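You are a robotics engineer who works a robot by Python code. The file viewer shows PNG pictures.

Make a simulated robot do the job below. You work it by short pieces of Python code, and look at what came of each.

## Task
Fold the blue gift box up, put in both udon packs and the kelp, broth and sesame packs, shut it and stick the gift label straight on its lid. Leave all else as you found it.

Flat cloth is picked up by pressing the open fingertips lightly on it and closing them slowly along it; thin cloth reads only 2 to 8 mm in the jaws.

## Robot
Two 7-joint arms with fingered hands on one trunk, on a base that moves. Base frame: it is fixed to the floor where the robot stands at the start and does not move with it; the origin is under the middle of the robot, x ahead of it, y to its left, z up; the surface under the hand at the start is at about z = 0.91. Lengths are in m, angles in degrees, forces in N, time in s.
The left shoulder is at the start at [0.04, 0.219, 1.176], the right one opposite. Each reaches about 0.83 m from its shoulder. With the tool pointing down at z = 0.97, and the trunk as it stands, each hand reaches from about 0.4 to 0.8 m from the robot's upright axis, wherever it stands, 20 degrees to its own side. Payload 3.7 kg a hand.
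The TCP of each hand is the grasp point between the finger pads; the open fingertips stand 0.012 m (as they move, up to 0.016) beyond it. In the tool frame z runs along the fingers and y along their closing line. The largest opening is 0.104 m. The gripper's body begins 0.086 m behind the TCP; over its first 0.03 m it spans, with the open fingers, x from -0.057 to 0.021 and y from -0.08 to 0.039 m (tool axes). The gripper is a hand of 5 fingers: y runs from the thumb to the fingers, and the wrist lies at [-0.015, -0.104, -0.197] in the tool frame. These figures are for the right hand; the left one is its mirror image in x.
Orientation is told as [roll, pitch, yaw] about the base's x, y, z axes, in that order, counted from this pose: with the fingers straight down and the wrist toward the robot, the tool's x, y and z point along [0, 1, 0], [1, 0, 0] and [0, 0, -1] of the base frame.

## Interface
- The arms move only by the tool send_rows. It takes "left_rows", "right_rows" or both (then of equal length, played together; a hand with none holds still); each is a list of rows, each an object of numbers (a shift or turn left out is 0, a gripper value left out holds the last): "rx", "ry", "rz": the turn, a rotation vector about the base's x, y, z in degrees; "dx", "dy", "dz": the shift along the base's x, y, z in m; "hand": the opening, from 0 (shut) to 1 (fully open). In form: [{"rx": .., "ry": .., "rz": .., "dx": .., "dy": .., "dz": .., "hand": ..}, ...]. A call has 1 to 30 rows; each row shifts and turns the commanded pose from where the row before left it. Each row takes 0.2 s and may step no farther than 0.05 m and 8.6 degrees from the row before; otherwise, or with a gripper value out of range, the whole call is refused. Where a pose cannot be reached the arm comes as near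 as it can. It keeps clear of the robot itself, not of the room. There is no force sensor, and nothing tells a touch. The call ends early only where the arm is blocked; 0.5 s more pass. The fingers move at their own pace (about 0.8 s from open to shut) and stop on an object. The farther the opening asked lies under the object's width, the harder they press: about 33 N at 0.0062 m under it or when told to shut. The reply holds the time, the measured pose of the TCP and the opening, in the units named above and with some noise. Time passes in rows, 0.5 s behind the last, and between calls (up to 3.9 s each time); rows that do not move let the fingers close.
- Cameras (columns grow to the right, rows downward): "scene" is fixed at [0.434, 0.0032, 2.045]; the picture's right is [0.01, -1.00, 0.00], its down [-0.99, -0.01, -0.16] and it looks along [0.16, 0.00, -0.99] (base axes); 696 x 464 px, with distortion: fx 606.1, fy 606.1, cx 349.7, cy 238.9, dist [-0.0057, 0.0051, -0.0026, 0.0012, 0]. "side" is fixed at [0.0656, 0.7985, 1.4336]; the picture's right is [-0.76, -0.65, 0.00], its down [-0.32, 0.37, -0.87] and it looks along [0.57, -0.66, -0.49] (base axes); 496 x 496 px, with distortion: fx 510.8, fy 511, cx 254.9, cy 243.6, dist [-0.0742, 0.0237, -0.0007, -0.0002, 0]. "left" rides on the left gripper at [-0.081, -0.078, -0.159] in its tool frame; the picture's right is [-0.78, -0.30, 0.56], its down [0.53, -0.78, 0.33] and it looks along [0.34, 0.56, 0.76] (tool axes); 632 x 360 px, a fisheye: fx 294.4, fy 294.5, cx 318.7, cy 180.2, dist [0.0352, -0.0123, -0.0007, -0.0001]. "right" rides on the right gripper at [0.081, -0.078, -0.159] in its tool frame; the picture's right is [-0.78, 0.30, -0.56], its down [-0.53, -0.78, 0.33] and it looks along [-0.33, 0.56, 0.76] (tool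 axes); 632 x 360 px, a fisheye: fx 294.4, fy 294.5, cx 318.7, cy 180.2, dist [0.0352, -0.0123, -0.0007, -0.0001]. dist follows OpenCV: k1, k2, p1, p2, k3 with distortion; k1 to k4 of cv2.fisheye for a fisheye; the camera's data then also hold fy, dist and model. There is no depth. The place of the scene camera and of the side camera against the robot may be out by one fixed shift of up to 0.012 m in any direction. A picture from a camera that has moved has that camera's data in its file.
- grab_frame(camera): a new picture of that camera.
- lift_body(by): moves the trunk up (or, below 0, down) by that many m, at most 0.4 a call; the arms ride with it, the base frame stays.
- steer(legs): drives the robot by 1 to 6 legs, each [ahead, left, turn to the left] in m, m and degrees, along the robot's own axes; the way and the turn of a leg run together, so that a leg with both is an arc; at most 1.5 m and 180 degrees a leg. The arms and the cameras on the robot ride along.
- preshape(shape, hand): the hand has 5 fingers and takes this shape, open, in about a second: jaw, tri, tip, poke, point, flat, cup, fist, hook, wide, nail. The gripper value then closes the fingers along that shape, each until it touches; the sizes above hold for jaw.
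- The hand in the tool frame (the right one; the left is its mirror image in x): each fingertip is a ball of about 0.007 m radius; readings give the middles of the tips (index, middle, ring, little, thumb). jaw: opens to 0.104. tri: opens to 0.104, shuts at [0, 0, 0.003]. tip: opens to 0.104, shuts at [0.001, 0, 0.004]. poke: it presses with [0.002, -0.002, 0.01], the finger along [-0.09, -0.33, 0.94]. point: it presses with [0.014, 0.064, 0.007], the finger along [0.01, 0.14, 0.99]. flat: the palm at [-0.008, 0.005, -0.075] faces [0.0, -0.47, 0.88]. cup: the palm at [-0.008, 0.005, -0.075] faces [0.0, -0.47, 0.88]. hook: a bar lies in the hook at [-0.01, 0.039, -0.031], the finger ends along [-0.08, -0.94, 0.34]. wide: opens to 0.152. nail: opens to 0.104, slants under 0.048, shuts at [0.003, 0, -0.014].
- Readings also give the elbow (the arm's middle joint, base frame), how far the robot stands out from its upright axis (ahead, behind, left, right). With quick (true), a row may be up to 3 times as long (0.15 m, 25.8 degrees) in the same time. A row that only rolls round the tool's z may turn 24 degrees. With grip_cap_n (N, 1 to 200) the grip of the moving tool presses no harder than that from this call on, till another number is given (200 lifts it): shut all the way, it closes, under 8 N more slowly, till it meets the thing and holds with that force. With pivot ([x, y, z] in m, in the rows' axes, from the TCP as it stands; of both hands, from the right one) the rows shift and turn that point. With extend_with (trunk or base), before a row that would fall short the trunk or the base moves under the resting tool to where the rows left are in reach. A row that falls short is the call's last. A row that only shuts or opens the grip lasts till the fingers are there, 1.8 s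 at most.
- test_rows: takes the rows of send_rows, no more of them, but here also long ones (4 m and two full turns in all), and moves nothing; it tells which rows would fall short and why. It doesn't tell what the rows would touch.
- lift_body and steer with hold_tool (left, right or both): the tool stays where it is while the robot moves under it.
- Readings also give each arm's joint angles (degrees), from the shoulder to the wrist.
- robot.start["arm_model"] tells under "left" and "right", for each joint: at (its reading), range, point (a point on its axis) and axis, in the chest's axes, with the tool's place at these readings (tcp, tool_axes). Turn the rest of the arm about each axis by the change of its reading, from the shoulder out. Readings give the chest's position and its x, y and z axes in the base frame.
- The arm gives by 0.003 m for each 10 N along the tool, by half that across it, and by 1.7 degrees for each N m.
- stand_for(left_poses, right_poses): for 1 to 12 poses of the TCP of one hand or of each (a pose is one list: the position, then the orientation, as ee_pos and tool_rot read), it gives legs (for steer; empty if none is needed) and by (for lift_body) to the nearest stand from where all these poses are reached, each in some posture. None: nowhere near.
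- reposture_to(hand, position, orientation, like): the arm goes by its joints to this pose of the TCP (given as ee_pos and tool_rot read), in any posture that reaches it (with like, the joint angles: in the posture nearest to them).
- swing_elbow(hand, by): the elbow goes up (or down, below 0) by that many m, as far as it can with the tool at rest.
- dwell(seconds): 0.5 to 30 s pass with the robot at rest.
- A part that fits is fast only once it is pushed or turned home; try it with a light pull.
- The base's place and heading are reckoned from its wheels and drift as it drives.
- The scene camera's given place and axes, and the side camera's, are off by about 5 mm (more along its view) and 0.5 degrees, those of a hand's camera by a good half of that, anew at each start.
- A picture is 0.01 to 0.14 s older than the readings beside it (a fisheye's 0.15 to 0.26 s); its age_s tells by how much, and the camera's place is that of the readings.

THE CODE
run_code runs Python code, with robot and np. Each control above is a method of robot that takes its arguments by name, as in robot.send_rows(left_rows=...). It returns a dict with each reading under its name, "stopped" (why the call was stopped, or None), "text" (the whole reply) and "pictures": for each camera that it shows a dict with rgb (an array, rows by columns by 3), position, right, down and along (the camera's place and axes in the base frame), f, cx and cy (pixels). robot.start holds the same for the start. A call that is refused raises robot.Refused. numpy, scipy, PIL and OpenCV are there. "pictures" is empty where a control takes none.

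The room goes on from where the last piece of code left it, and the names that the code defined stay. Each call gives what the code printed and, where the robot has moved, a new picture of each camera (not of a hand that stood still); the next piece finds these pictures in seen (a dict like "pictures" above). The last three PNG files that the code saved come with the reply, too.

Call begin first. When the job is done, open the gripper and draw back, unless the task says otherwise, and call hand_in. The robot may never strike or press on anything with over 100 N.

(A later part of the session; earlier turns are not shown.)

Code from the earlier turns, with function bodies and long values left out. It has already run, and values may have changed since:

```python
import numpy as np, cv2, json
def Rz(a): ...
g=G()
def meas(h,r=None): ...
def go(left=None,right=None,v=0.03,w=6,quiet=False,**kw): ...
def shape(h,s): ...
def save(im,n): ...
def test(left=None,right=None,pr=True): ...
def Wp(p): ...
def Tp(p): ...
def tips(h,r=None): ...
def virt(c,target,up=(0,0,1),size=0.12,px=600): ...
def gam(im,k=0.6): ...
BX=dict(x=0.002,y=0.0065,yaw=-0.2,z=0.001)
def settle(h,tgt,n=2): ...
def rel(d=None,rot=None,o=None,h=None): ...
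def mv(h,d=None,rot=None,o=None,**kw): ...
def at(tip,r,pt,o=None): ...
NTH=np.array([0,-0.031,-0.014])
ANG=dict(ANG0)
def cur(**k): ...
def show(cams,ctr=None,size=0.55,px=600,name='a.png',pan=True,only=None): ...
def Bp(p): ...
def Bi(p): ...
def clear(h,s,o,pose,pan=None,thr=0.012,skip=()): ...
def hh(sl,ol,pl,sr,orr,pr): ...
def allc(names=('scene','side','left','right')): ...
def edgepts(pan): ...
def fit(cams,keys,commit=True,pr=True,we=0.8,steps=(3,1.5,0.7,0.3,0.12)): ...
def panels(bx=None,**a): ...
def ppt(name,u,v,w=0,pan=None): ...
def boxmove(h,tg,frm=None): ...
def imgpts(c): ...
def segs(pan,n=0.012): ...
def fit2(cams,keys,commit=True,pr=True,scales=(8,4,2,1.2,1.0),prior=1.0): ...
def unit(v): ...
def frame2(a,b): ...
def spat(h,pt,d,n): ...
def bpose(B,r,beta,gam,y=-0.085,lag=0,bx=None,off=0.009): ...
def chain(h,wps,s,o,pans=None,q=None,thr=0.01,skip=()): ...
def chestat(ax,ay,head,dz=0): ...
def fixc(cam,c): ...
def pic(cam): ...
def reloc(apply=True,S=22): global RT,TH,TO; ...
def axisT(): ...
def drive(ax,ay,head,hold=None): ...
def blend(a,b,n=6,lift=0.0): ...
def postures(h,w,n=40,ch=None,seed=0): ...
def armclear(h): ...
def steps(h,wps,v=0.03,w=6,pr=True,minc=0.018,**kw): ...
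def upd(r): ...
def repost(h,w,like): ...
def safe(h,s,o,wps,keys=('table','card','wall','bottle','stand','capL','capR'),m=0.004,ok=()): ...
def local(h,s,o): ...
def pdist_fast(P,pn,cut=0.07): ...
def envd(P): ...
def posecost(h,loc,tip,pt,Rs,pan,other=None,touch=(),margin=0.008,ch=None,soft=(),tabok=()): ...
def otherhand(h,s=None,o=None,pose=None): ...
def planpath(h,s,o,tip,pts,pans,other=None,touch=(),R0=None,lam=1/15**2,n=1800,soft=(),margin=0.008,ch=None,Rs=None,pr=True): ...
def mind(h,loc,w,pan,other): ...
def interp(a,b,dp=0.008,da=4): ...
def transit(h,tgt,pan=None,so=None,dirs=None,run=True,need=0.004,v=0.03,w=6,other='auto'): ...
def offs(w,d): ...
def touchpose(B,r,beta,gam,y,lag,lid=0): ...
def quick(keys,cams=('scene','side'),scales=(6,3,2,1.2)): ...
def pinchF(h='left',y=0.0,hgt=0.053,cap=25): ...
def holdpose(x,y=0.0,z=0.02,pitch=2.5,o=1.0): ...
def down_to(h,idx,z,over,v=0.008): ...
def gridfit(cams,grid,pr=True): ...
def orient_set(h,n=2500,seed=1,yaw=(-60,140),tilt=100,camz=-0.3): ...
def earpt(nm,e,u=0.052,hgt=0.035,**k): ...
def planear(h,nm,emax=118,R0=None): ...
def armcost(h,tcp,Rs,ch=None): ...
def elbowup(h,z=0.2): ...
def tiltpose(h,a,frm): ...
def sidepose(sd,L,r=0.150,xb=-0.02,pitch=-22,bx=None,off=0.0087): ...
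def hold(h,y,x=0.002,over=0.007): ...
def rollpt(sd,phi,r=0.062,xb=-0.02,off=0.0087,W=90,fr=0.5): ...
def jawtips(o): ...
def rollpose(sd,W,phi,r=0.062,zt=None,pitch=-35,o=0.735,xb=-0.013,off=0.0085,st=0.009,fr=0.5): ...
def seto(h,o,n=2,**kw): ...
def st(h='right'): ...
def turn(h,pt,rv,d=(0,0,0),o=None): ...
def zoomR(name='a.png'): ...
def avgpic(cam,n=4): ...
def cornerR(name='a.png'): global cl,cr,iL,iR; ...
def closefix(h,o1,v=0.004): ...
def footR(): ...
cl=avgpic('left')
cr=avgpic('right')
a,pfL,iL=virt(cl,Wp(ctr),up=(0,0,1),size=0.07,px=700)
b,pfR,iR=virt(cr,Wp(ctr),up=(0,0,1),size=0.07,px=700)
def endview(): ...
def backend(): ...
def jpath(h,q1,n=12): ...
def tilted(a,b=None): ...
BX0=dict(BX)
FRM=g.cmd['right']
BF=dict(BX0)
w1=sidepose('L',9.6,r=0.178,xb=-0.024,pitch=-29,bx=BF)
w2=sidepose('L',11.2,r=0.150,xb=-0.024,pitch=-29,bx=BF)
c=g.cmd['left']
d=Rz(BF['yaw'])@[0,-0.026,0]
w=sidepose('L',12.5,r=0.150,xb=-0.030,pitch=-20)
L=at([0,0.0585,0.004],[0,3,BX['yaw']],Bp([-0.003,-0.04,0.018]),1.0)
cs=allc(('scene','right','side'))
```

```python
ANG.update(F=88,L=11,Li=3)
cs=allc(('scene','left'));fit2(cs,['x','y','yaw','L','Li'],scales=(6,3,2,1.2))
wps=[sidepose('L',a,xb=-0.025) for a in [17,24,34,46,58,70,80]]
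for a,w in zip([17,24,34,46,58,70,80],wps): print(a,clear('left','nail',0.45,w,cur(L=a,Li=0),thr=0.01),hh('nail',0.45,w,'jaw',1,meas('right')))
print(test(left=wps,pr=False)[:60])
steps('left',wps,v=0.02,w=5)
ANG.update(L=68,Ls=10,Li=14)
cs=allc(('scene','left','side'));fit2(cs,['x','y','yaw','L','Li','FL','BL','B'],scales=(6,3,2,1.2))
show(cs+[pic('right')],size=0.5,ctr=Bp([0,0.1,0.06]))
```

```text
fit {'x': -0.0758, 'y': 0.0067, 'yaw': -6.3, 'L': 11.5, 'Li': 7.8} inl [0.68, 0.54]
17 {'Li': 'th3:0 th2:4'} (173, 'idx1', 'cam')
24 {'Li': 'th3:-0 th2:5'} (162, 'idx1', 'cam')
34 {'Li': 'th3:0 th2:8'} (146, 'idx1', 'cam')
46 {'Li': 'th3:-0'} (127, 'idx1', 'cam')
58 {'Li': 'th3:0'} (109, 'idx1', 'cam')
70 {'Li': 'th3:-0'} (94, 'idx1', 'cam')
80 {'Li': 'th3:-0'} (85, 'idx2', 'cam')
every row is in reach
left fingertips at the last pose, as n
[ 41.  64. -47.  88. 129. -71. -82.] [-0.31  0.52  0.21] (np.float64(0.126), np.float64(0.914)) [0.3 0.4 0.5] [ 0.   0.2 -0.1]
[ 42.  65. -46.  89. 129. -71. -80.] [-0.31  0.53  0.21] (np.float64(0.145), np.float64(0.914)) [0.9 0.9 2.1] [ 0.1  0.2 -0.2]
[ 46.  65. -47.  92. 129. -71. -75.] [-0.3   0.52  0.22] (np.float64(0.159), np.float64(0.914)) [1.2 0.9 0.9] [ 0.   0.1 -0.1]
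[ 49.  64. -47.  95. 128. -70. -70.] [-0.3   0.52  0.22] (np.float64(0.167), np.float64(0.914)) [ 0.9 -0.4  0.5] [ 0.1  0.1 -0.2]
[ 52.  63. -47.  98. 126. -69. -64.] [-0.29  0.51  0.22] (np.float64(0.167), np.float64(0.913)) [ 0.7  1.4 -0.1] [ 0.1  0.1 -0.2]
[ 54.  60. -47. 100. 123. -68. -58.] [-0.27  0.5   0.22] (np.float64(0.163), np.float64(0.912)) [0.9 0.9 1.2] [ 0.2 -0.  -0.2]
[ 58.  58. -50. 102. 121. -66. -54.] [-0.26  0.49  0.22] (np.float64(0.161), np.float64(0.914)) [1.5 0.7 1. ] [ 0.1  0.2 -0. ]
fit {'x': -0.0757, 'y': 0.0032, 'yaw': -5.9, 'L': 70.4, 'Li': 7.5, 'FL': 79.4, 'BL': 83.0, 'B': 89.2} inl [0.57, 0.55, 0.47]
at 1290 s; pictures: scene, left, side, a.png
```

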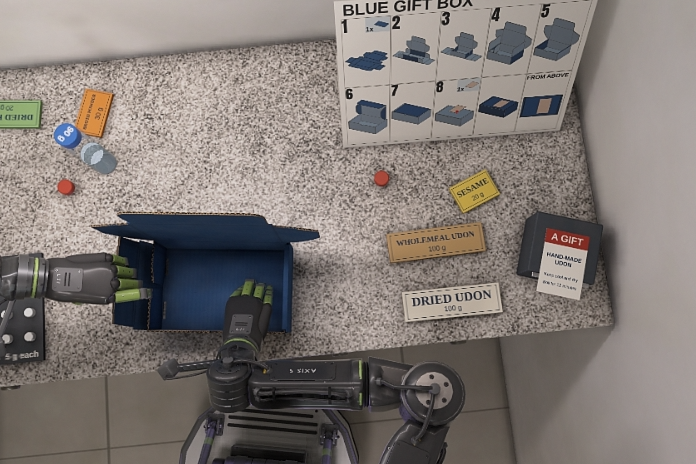

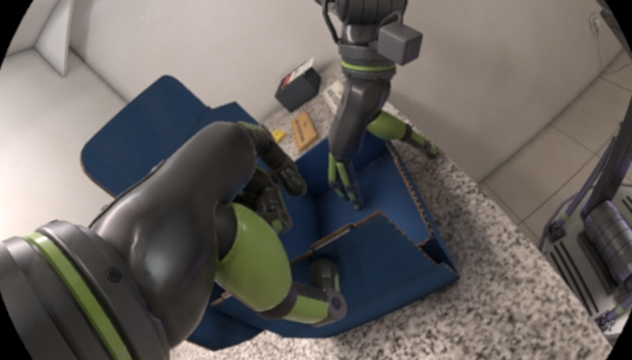

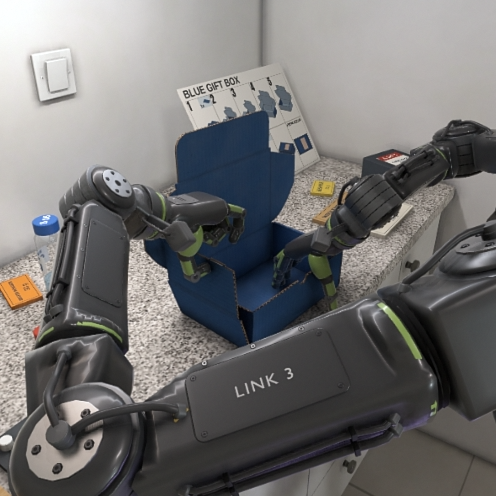

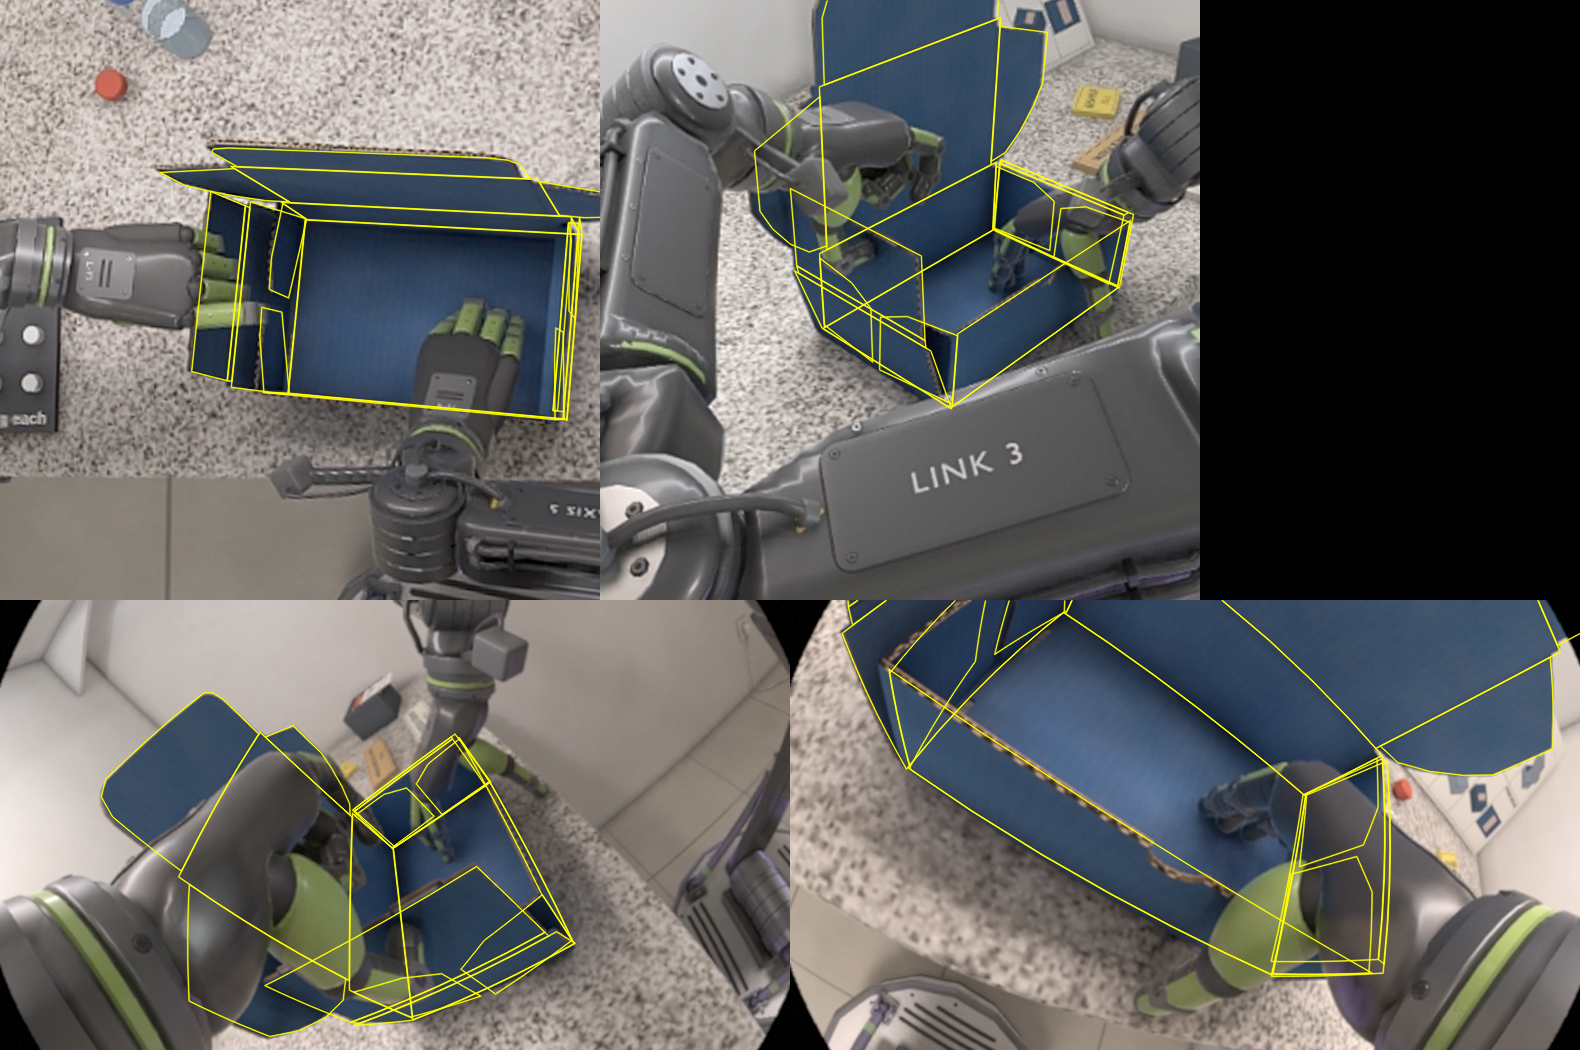

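```python
BX.update(y=0.0045,yaw=-6.1)
wps=[]
for W,phi in [(78,26),(88,28),(90,45),(90,62)]:
    p,pan=rollpt('L',phi,W=W,xb=-0.025)
    w=at(NTH,[0,-22,-90+BX['yaw']],p);wps.append(w)
    print(W,phi,Bi(p).round(3),clear('left','nail',0.45,w,pan,thr=0.01),hh('nail',0.45,w,'jaw',1,meas('right')))
steps('left',wps[:3],v=0.015,w=5)
ANG.update(L=90,Ls=22,Li=23,FL=90,BL=90)
cs=allc(('scene','left','side'));fit2(cs,['x','y','yaw','L','Li','B'],scales=(6,3,2,1.2))
show(cs+[pic('right')],size=0.4,ctr=Bp([0,0.08,0.06]))
```

```text
78 26 [-0.025  0.13   0.149] {'Li': 'th3:-0'} (80, 'idx2', 'cam')
88 28 [-0.025  0.102  0.147] {'Li': 'th3:-0'} (70, 'idx2', 'palm')
90 45 [-0.025  0.08   0.137] {'Li': 'th3:0'} (50, 'idx2', 'palm')
90 62 [-0.025  0.066  0.124] {'Li': 'th3:-0 th2:9'} (33, 'idx2', 'palm')
[ 59.  54. -51. 103. 118. -64. -49.] [-0.25  0.48  0.22] (np.float64(0.155), np.float64(0.914)) [ 0.9 -0.   0.9] [0.  0.3 0.1]
[ 60.  51. -53. 103. 114. -62. -46.] [-0.24  0.46  0.22] (np.float64(0.149), np.float64(0.903)) [2.6 1.4 2. ] [0.  0.3 0.1]
[ 60.  48. -54. 104. 111. -60. -44.] [-0.23  0.45  0.21] (np.float64(0.141), np.float64(0.881)) [1.1 1.5 0.3] [ 0.   0.2 -0.1]
fit {'x': -0.0749, 'y': 0.0105, 'yaw': -6.5, 'L': 95.9, 'Li': 14.4, 'B': 89.3} inl [0.61, 0.57, 0.65]
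at 1299 s; pictures: scene, left, side, a.png
```

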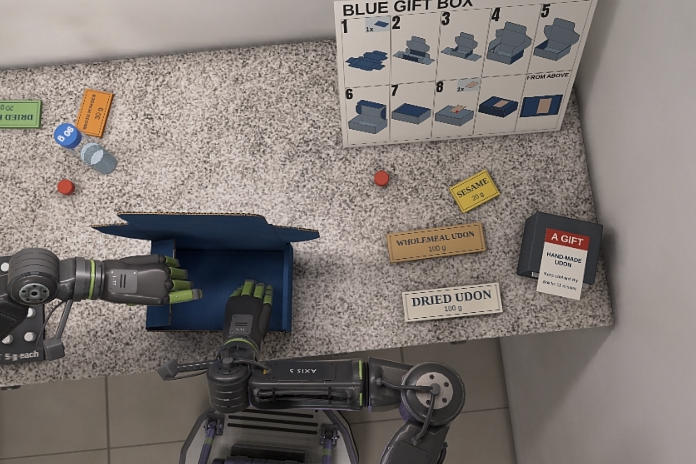

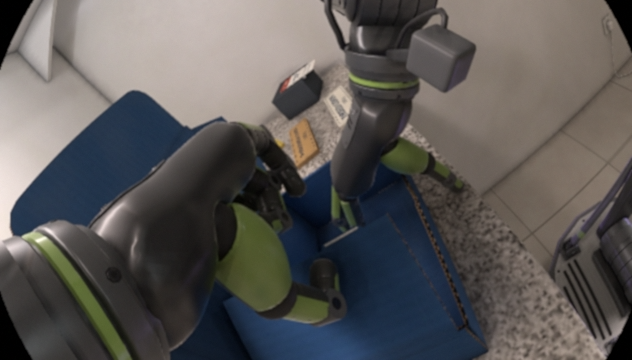

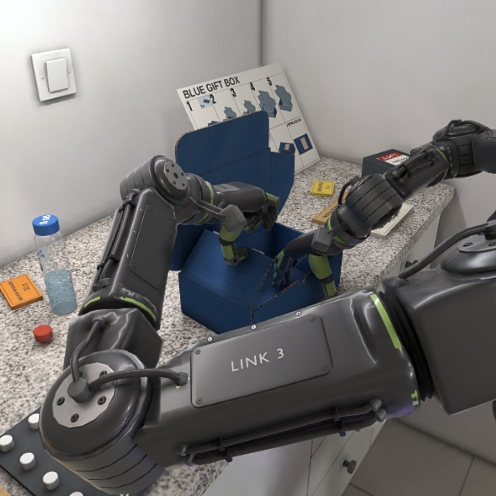

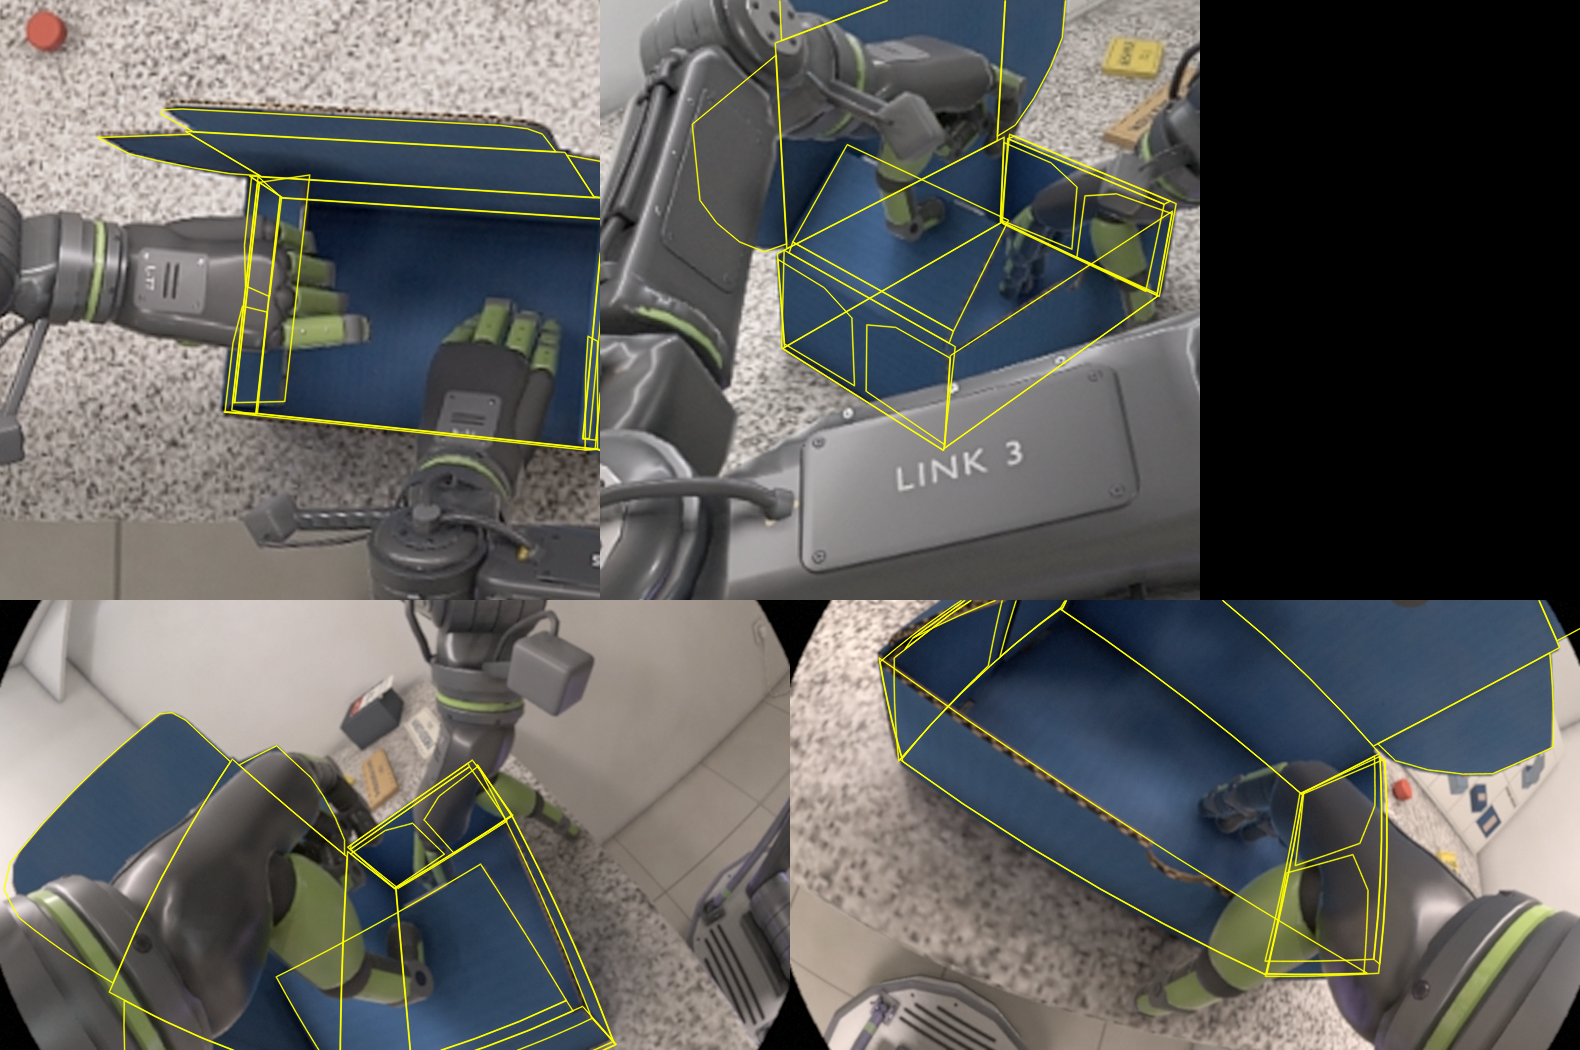

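```python
BX.update(x=-0.0757,y=0.006,yaw=-6.3)
steps('left',wps[3:4],v=0.015,w=5,pr=False)
upd(robot.dwell(seconds=3))
back=[wps[2],wps[1],wps[0],sidepose('L',76,r=0.152,xb=-0.025),sidepose('L',68,r=0.158,xb=-0.025)]
steps('left',back,v=0.02,w=5,pr=False)
go(left=rel([0,0.008,0.05],h='left'),quiet=True)
shape('left','jaw');seto('left',0.735)
ANG.update(L=62,Ls=21,Li=21,FL=85,BL=85)
cs=allc(('scene','left','side','right'));fit2(cs,['x','y','yaw','L','Li','B','FL','BL','F'],scales=(6,3,2,1.2))
show(cs,size=0.4,ctr=Bp([0,0.08,0.06]))
```

```text
fit {'x': -0.0747, 'y': 0.0094, 'yaw': -6.5, 'L': 68.2, 'Li': 15.1, 'B': 89.3, 'FL': 88.7, 'BL': 89.7, 'F': 88.8} inl [0.69, 0.43, 0.7, 0.46]
at 1319 s; pictures: scene, left, side, a.png
```

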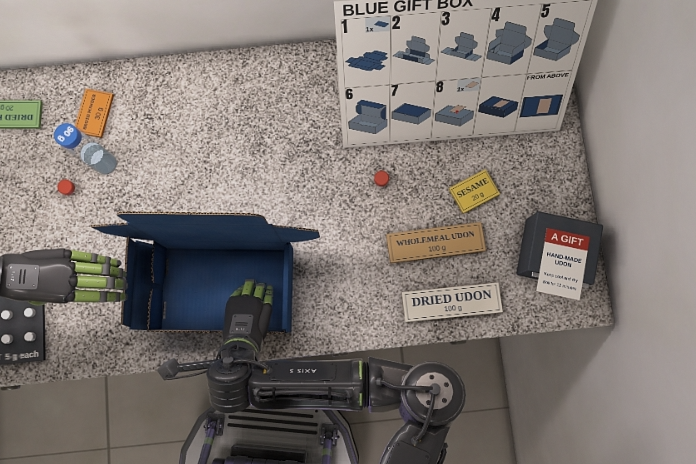

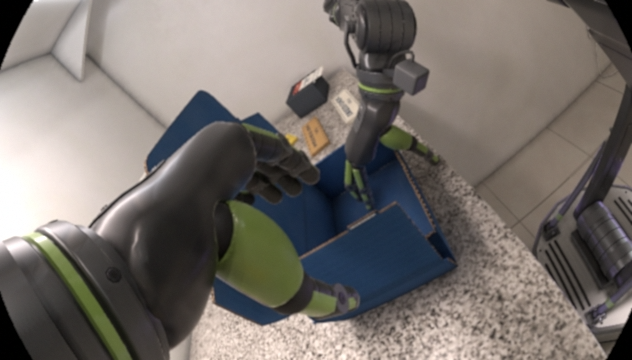

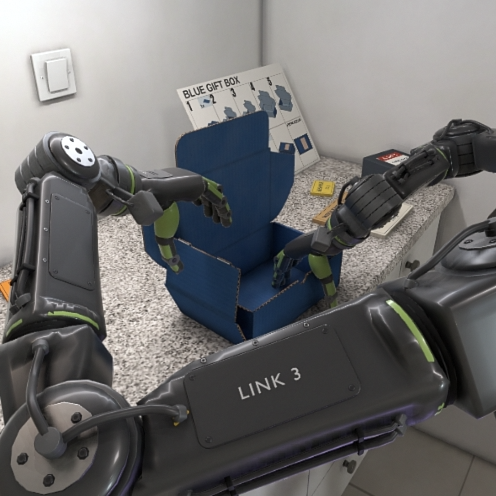

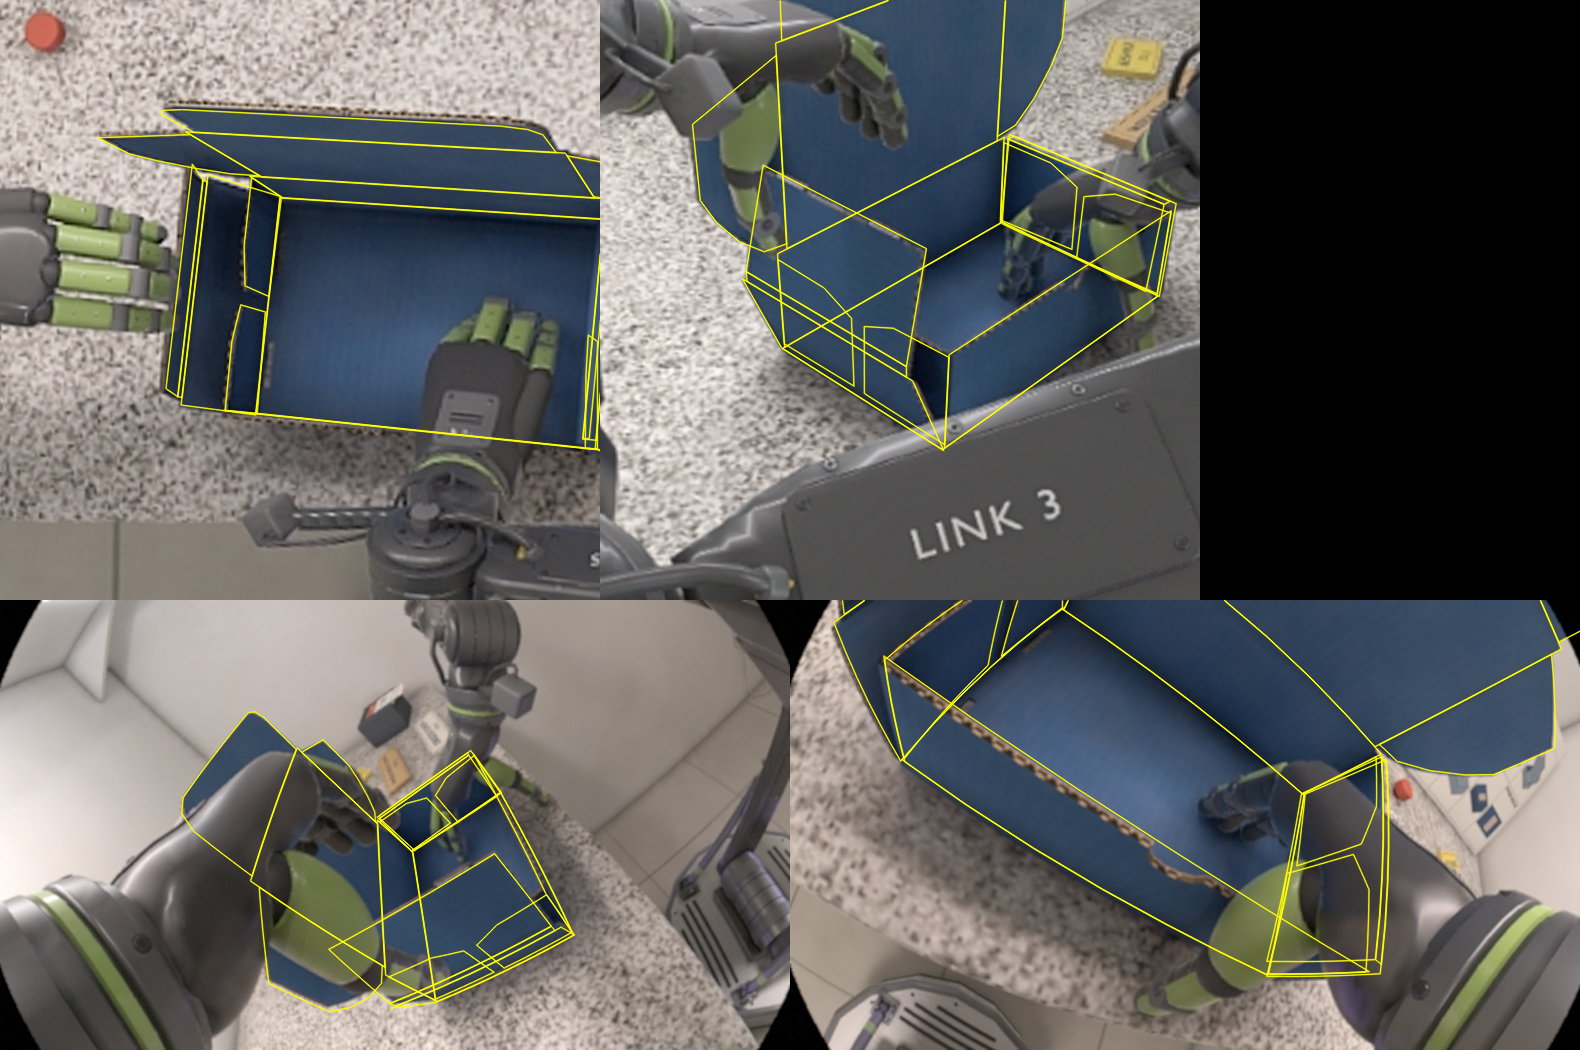

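```python
BX.update(y=0.0085)
w0=rollpose('L',W=ANG['L'],phi=ANG['Ls']+ANG['Li'],off=0.022)[0];w0=(w0[0],w0[1],None)
print(clear('left','jaw',0.735,w0,cur(),thr=0.015))
planA=[dict(W=78,phi=40),dict(W=90,phi=48),dict(W=90,phi=65),dict(W=90,phi=80)]
planB=[dict(W=91,phi=92,zt=0.043),dict(W=91,phi=105,zt=0.042),dict(W=91,phi=120,zt=0.04),dict(W=91,phi=135,zt=0.038)]
A=[rollpose('L',**k) for k in planA];Bw=[rollpose('L',**k) for k in planB]
for a in A+Bw: print(a[2:],clear('left','jaw',a[5],a[0],a[1],thr=0.004),hh('jaw',a[5],a[0],'jaw',1,meas('right')))
t_=test(left=[offs(w0,[0,0,0.05]),w0]+[a[0] for a in A+Bw],pr=False);print(t_[:60]);assert 'every row' in t_
steps('left',[offs(w0,[0,0,0.05]),w0],v=0.025,pr=False)
steps('left',[(a[0][0],a[0][1],None) for a in A],v=0.015,w=5);st('left')
ANG.update(L=91,Ls=40,Li=38)
cs=allc(('scene','left','side','right'));fit2(cs,['x','y','yaw','Li','B'],scales=(6,3,2,1.2))
show(cs,size=0.4,ctr=Bp([0,0.08,0.06]))
```

```text
{'Li': 'mid3:14 idx3:15'}
((np.float64(-0.0063), np.float64(0.1449)), (np.float64(0.0695), np.float64(0.0938)), -35, 0.735) {'Li': 'mid3:0 idx3:1 ring3:3'} (113, 'idx2', 'cam')
((np.float64(-0.0436), np.float64(0.1351)), (np.float64(0.0321), np.float64(0.084)), -35, 0.735) {'Li': 'mid3:0 idx3:1 ring3:4'} (95, 'idx3', 'palm')
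((np.float64(-0.0569), np.float64(0.1207)), (np.float64(0.0189), np.float64(0.0695)), -35, 0.735) {'Li': 'mid3:0 idx3:1 ring3:4'} (79, 'idx3', 'palm')
((np.float64(-0.0647), np.float64(0.1053)), (np.float64(0.011), np.float64(0.0541)), -35, 0.735) {'FL': 'th3:3', 'L': 'th3:2', 'Li': 'mid3:0 idx3:0 ring3:4'} (69, 'idx3', 'palm')
((np.float64(-0.0696), np.float64(0.0907)), (np.float64(0.009), np.float64(0.043)), np.float64(-32.2), 0.74) {'FL': 'th3:1', 'L': 'th3:1', 'Li': 'mid3:0 idx3:0 ring3:3'} (66, 'idx3', 'palm')
((np.float64(-0.0698), np.float64(0.0758)), (np.float64(0.009), np.float64(0.042)), np.float64(-24.2), 0.68) {'FL': 'th3:1', 'L': 'th3:1', 'Li': 'mid3:0 idx3:0 ring3:3'} (64, 'mid2', 'palm')
((np.float64(-0.0659), np.float64(0.0592)), (np.float64(0.009), np.float64(0.04)), np.float64(-15.4), 0.6) {'FL': 'th3:1', 'L': 'th3:1', 'Li': 'idx3:0 mid3:0 ring3:3'} (64, 'mid1', 'palm')
((np.float64(-0.058), np.float64(0.0442)), (np.float64(0.009), np.float64(0.038)), np.float64(-6.3), 0.504) {'FL': 'th3:1', 'L': 'th3:1', 'Li': 'idx3:0 mid3:0 ring3:2'} (64, 'mid1', 'palm')
every row is in reach
left fingertips at the last pose, as n
[ 46.  60. -44.  92. 136. -67. -74.] [-0.29  0.5   0.2 ] (np.float64(0.143), np.float64(0.913)) [1.  1.3 1.5] [ 0.1 -0.   0.1]
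[ 46.  56. -46.  94. 133. -62. -72.] [-0.27  0.49  0.19] (np.float64(0.129), np.float64(0.913)) [0.2 0.7 0.7] [-0.  -0.   0.1]
[ 45.  54. -47.  94. 131. -61. -72.] [-0.27  0.48  0.18] (np.float64(0.12), np.float64(0.913)) [1.2 1.4 0.6] [-0.  -0.1 -0. ]
[ 44.  52. -48.  93. 131. -59. -74.] [-0.27  0.47  0.18] (np.float64(0.115), np.float64(0.913)) [1.3 0.9 1.5] [-0.  -0.1 -0. ]
[[-0.0184, 0.0573, 0.107], [-0.0007, 0.0559, 0.1073], [0.0153, 0.0582, 0.1108], [-0.0118, 0.1316, 0.0554]] 0.0767 [1.3 0.9 1.5] [-0.  -0.1 -0. ]
fit {'x': -0.0739, 'y': 0.0077, 'yaw': -6.6, 'Li': 39.5, 'B': 89.5} inl [0.57, 0.37, 0.67, 0.52]
at 1332 s; pictures: scene, left, side, a.png
```

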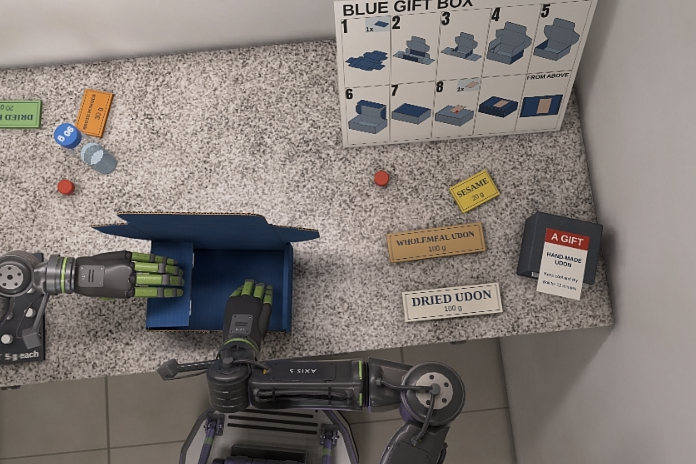

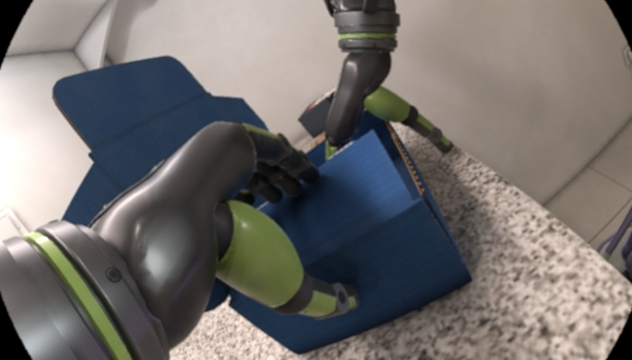

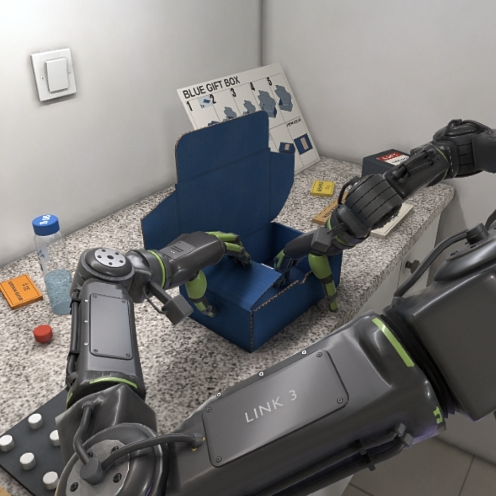

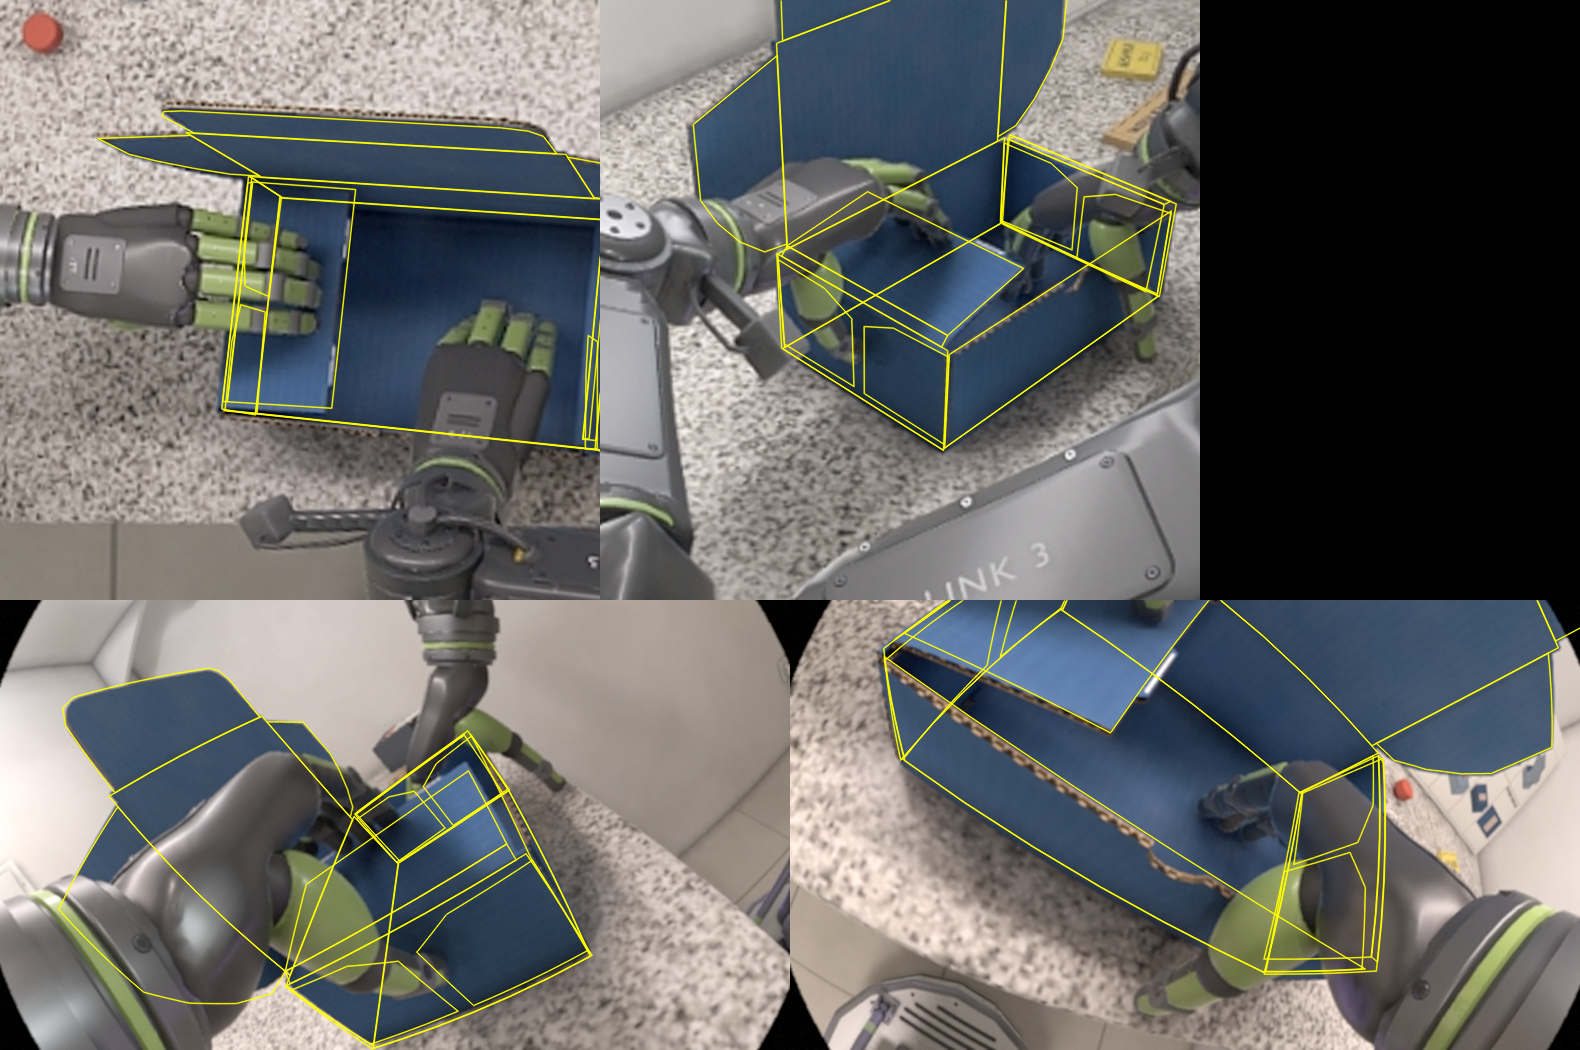

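```python
for a in Bw:
    go(left=a[0],v=0.012,w=5,quiet=True,grip_cap_n=15);st('left')
go(right=closefix('right',0.92),v=0.003,quiet=True,grip_cap_n=5);upd(robot.dwell(seconds=1.0));st('right')
ANG.update(L=91,Ls=67,Li=68,F=90)
cs=allc(('scene','left','side','right'));fit2(cs,['x','y','yaw','Li','B','F'],scales=(6,3,2,1.2))
def cornerL(name='a.png'):
    global cl,cr,iL,iR
    cl=avgpic('left',3);cr=avgpic('right',3);ctr=Bp([-0.073,0.116,0.076])
    a,_,iL=virt(cl,Wp(ctr),up=(0,0,1),size=0.05,px=600);b,_,iR=virt(cr,Wp(ctr),up=(0,0,1),size=0.05,px=600)
    save(np.hstack([gam(a,0.55),gam(b,0.55)]),name)
cornerL()
```

```text
[[-0.0186, 0.0509, 0.0921], [-0.0015, 0.0508, 0.092], [0.0145, 0.053, 0.0955], [-0.0129, 0.1287, 0.0435]] 0.0763 [ 1.1 -0.3  0.8] [-0.3  0.1  0.1]
[[-0.02, 0.0527, 0.077], [-0.0021, 0.052, 0.0766], [0.0134, 0.0552, 0.0806], [-0.0141, 0.1311, 0.0425]] 0.0707 [0.2 1.  1. ] [-0.3  0.2  0.1]
[[-0.0194, 0.059, 0.059], [-0.0021, 0.0591, 0.0591], [0.0132, 0.0639, 0.0626], [-0.0136, 0.1282, 0.0414]] 0.0573 [0.9 1.7 0.8] [0.1 0.1 0.2]
[[-0.0196, 0.0644, 0.0453], [-0.0016, 0.0635, 0.0455], [0.0146, 0.0635, 0.05], [-0.0136, 0.1296, 0.0392]] 0.0513 [0.9 0.5 1.2] [-0.2  0.2  0.2]
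[[-0.0005, -0.0343, 0.0116], [-0.0011, -0.052, 0.0112], [-0.0037, -0.0685, 0.0152], [-0.1103, -0.0399, 0.0148]] 0.0951 [ 1.  -0.8  7.4] [ 0.1 -1.6  0. ]
fit {'x': -0.0733, 'y': 0.0093, 'yaw': -6.7, 'Li': 59.3, 'B': 89.6, 'F': 90.7} inl [0.61, 0.62, 0.64, 0.57]
at 1341 s; pictures: scene, left, side, a.png
```

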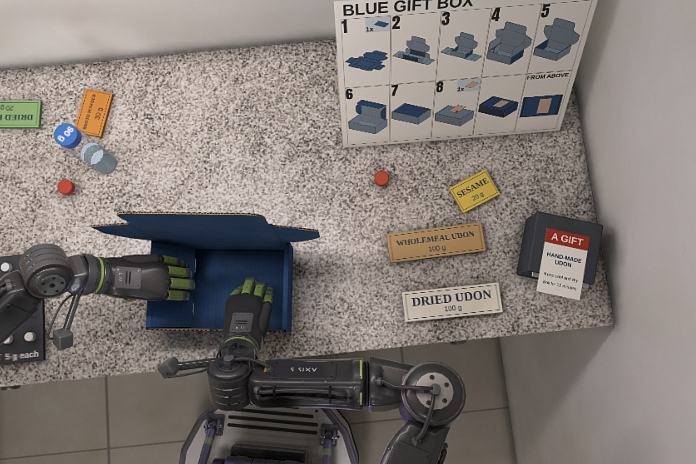

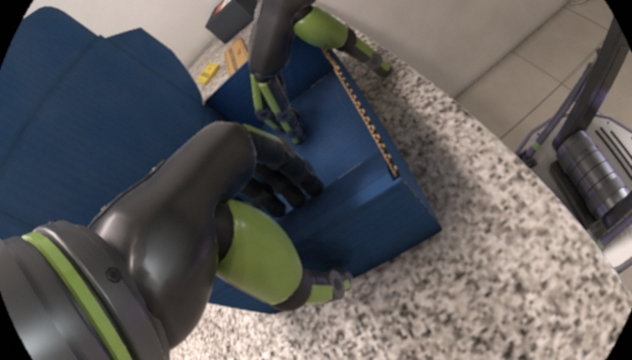

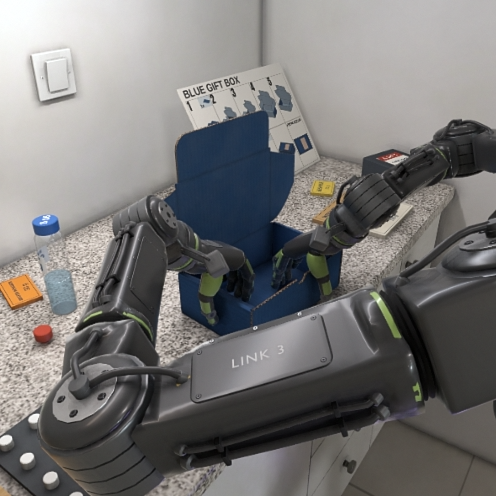

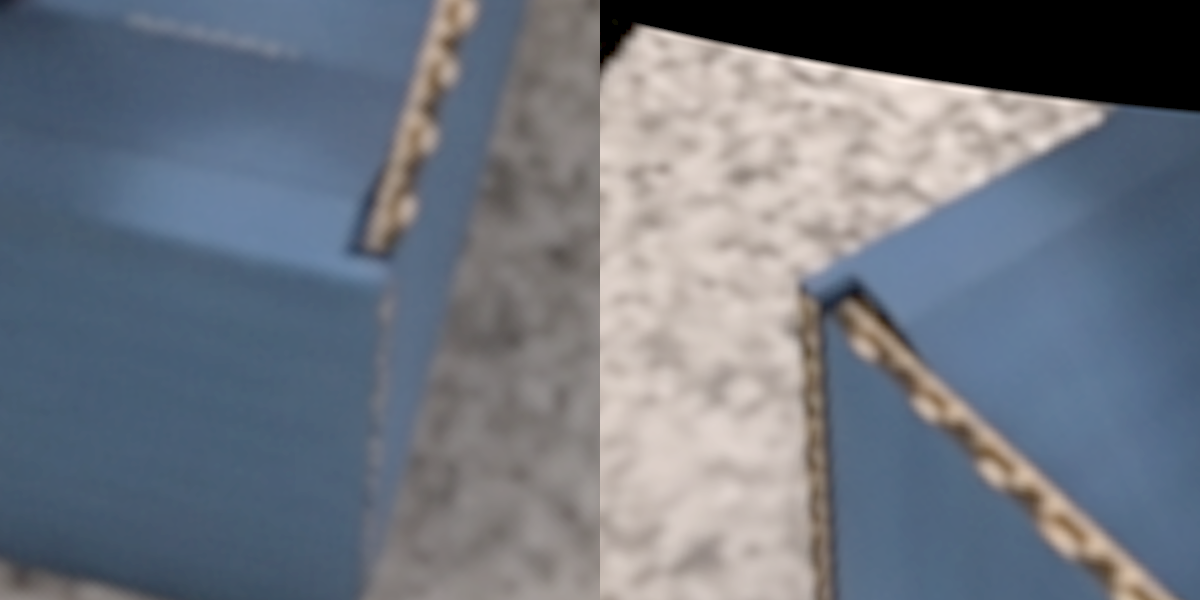

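```python
BX.update(y=0.0085)
plan=[dict(W=91,phi=150,zt=0.031,fr=0.59),dict(W=91,phi=165,zt=0.024,r=0.058,fr=0.54),dict(W=91,phi=179,zt=0.02,r=0.06)]
for k in plan:
    w,pan,a,b,pt,o=rollpose('L',**k)
    if k['phi']>170: w=(w[0],w[1],0.02)
    go(left=w,v=0.005,w=4,quiet=True,grip_cap_n=20);st('left')
upd(robot.dwell(seconds=1));st('left')
def footL():
    c=avgpic('right',3);return gam(virt(c,Wp(Bp([-0.02,0.113,0.012])),up=(0,0,1),size=0.1,px=600)[0],0.45)
f0=footL();cornerL('b.png');save(f0,'a.png')
```

```text
[[-0.0195, 0.0764, 0.0307], [-0.0025, 0.0739, 0.0316], [0.0135, 0.0768, 0.0346], [-0.0132, 0.1259, 0.0323]] 0.0392 [-0.7  0.5  0.6] [-0.1  0.2 -0. ]
[[-0.0174, 0.0887, 0.0276], [0.0001, 0.0892, 0.0283], [0.0162, 0.0885, 0.0318], [-0.0121, 0.1262, 0.028]] 0.0294 [2.  0.8 1.7] [-0.  -0.1 -0.2]
[[-0.0184, 0.0912, 0.0281], [-0.0009, 0.0907, 0.0287], [0.0151, 0.091, 0.0329], [-0.0124, 0.1261, 0.0289]] 0.0242 [ 0.4 -4.3  7.8] [-0.6 -0.1 -0.1]
[[-0.0186, 0.0913, 0.028], [-0.0012, 0.0914, 0.03], [0.015, 0.0911, 0.0328], [-0.0118, 0.1258, 0.0283]] 0.0243 [ 0.3 -4.2  7.7] [-0.6 -0.1 -0.2]
at 1346 s; pictures: scene, right, left, side, b.png, a.png
```

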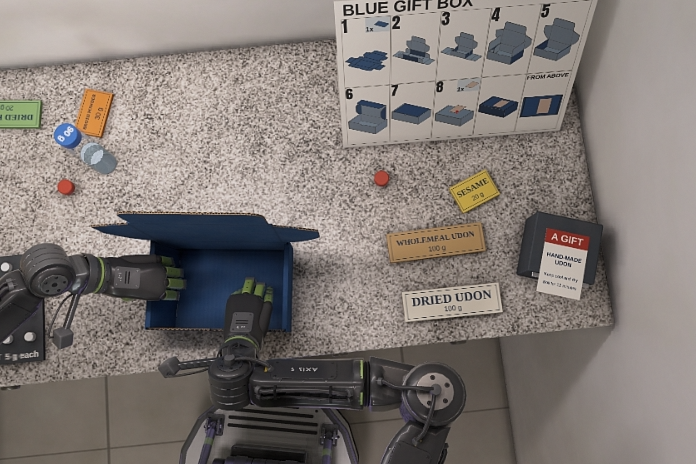

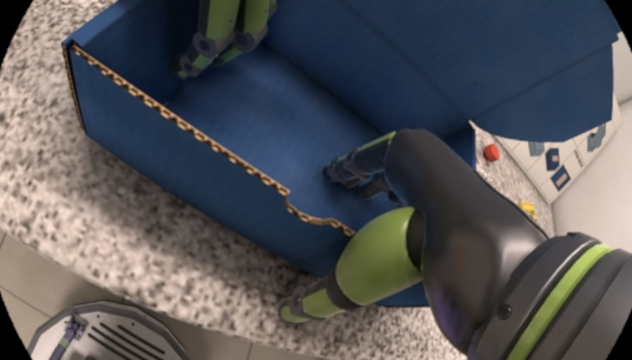

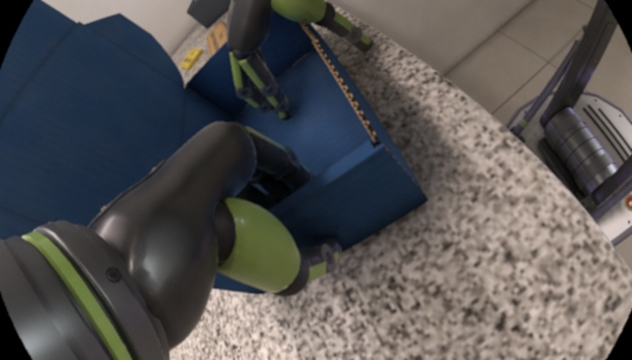

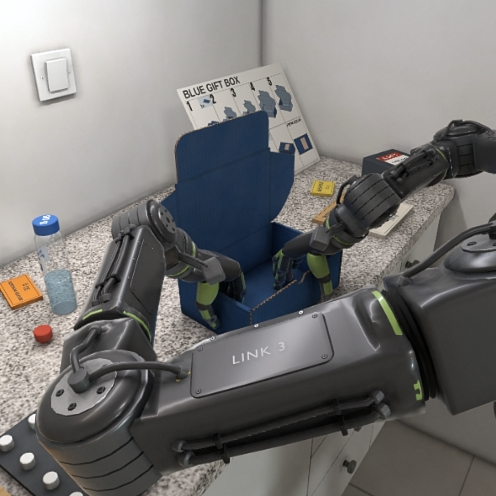

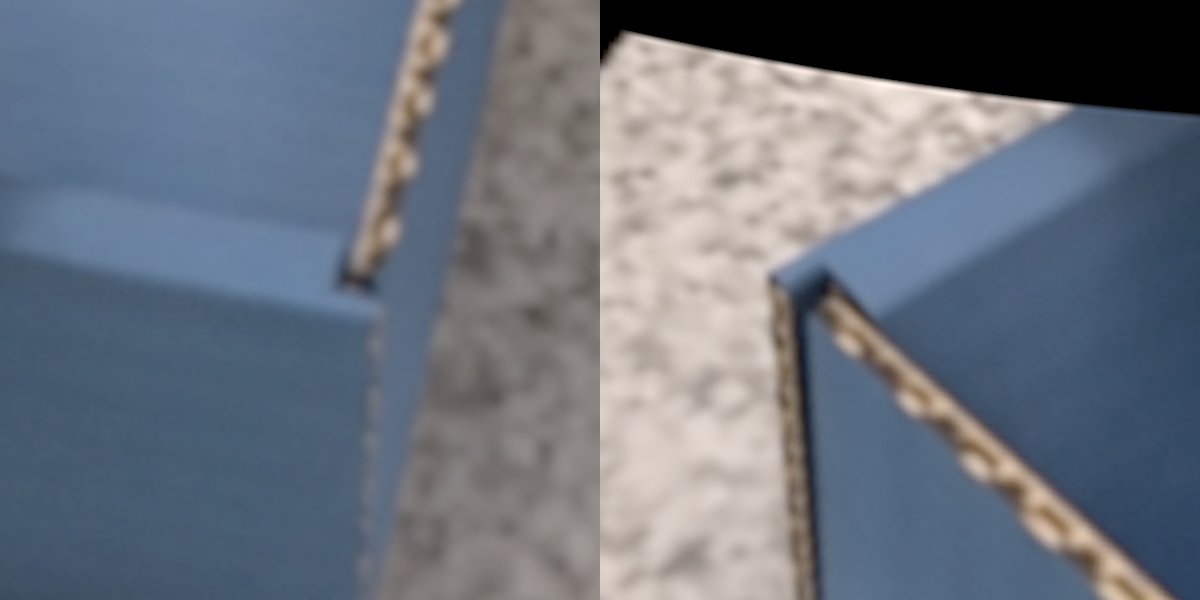

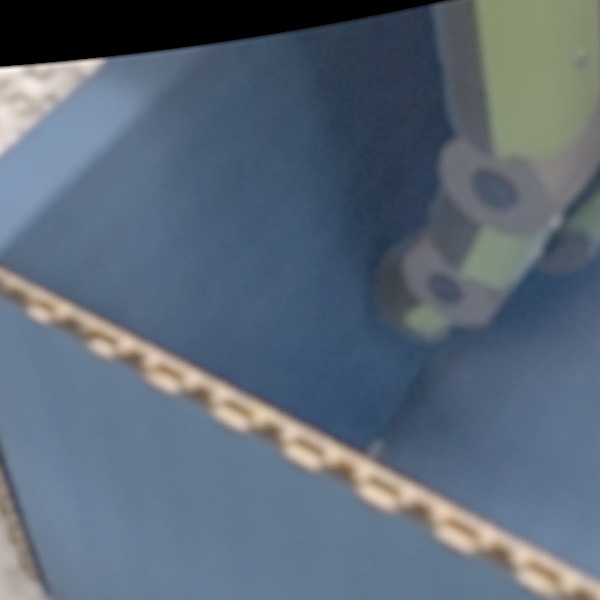

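```python
for i in range(5):
    mv('left',[0,-0.0005,0.002],quiet=True);st('left')
upd(robot.dwell(seconds=1));st('left')
```

```text
[[-0.0183, 0.0911, 0.0281], [-0.0009, 0.0912, 0.0301], [0.0152, 0.0909, 0.0328], [-0.0116, 0.1256, 0.0284]] 0.0243 [ 0.5 -3.9  5.8] [-0.6 -0.  -0.1]
[[-0.0184, 0.0913, 0.0282], [-0.001, 0.0915, 0.0302], [0.0152, 0.0912, 0.0329], [-0.0117, 0.1258, 0.0286]] 0.0242 [ 0.4 -3.2  4. ] [-0.3  0.   0.1]
[[-0.0184, 0.0914, 0.0285], [-0.001, 0.0915, 0.0305], [0.0152, 0.0913, 0.0332], [-0.0117, 0.1259, 0.0289]] 0.0242 [ 0.4 -2.6  2.3] [-0.3  0.1 -0. ]
[[-0.0186, 0.0932, 0.0287], [-0.0013, 0.0934, 0.0286], [0.0153, 0.094, 0.0331], [-0.0124, 0.1268, 0.0294]] 0.024 [-0.1 -1.2 -0.5] [-0.1  0.1  0.2]
[[-0.0181, 0.0951, 0.0296], [-0.0017, 0.0946, 0.0284], [0.0161, 0.095, 0.0326], [-0.0118, 0.1272, 0.0296]] 0.0231 [ 0.4 -0.4 -2.3] [-0.   0.1  0.1]
[[-0.019, 0.098, 0.0298], [-0.0014, 0.0989, 0.0304], [0.0155, 0.0962, 0.0333], [-0.0113, 0.1252, 0.0295]] 0.0198 [ 1.   0.3 -1.5] [0.2 0.2 0.2]
at 1351 s; pictures: scene, right, left, side
```

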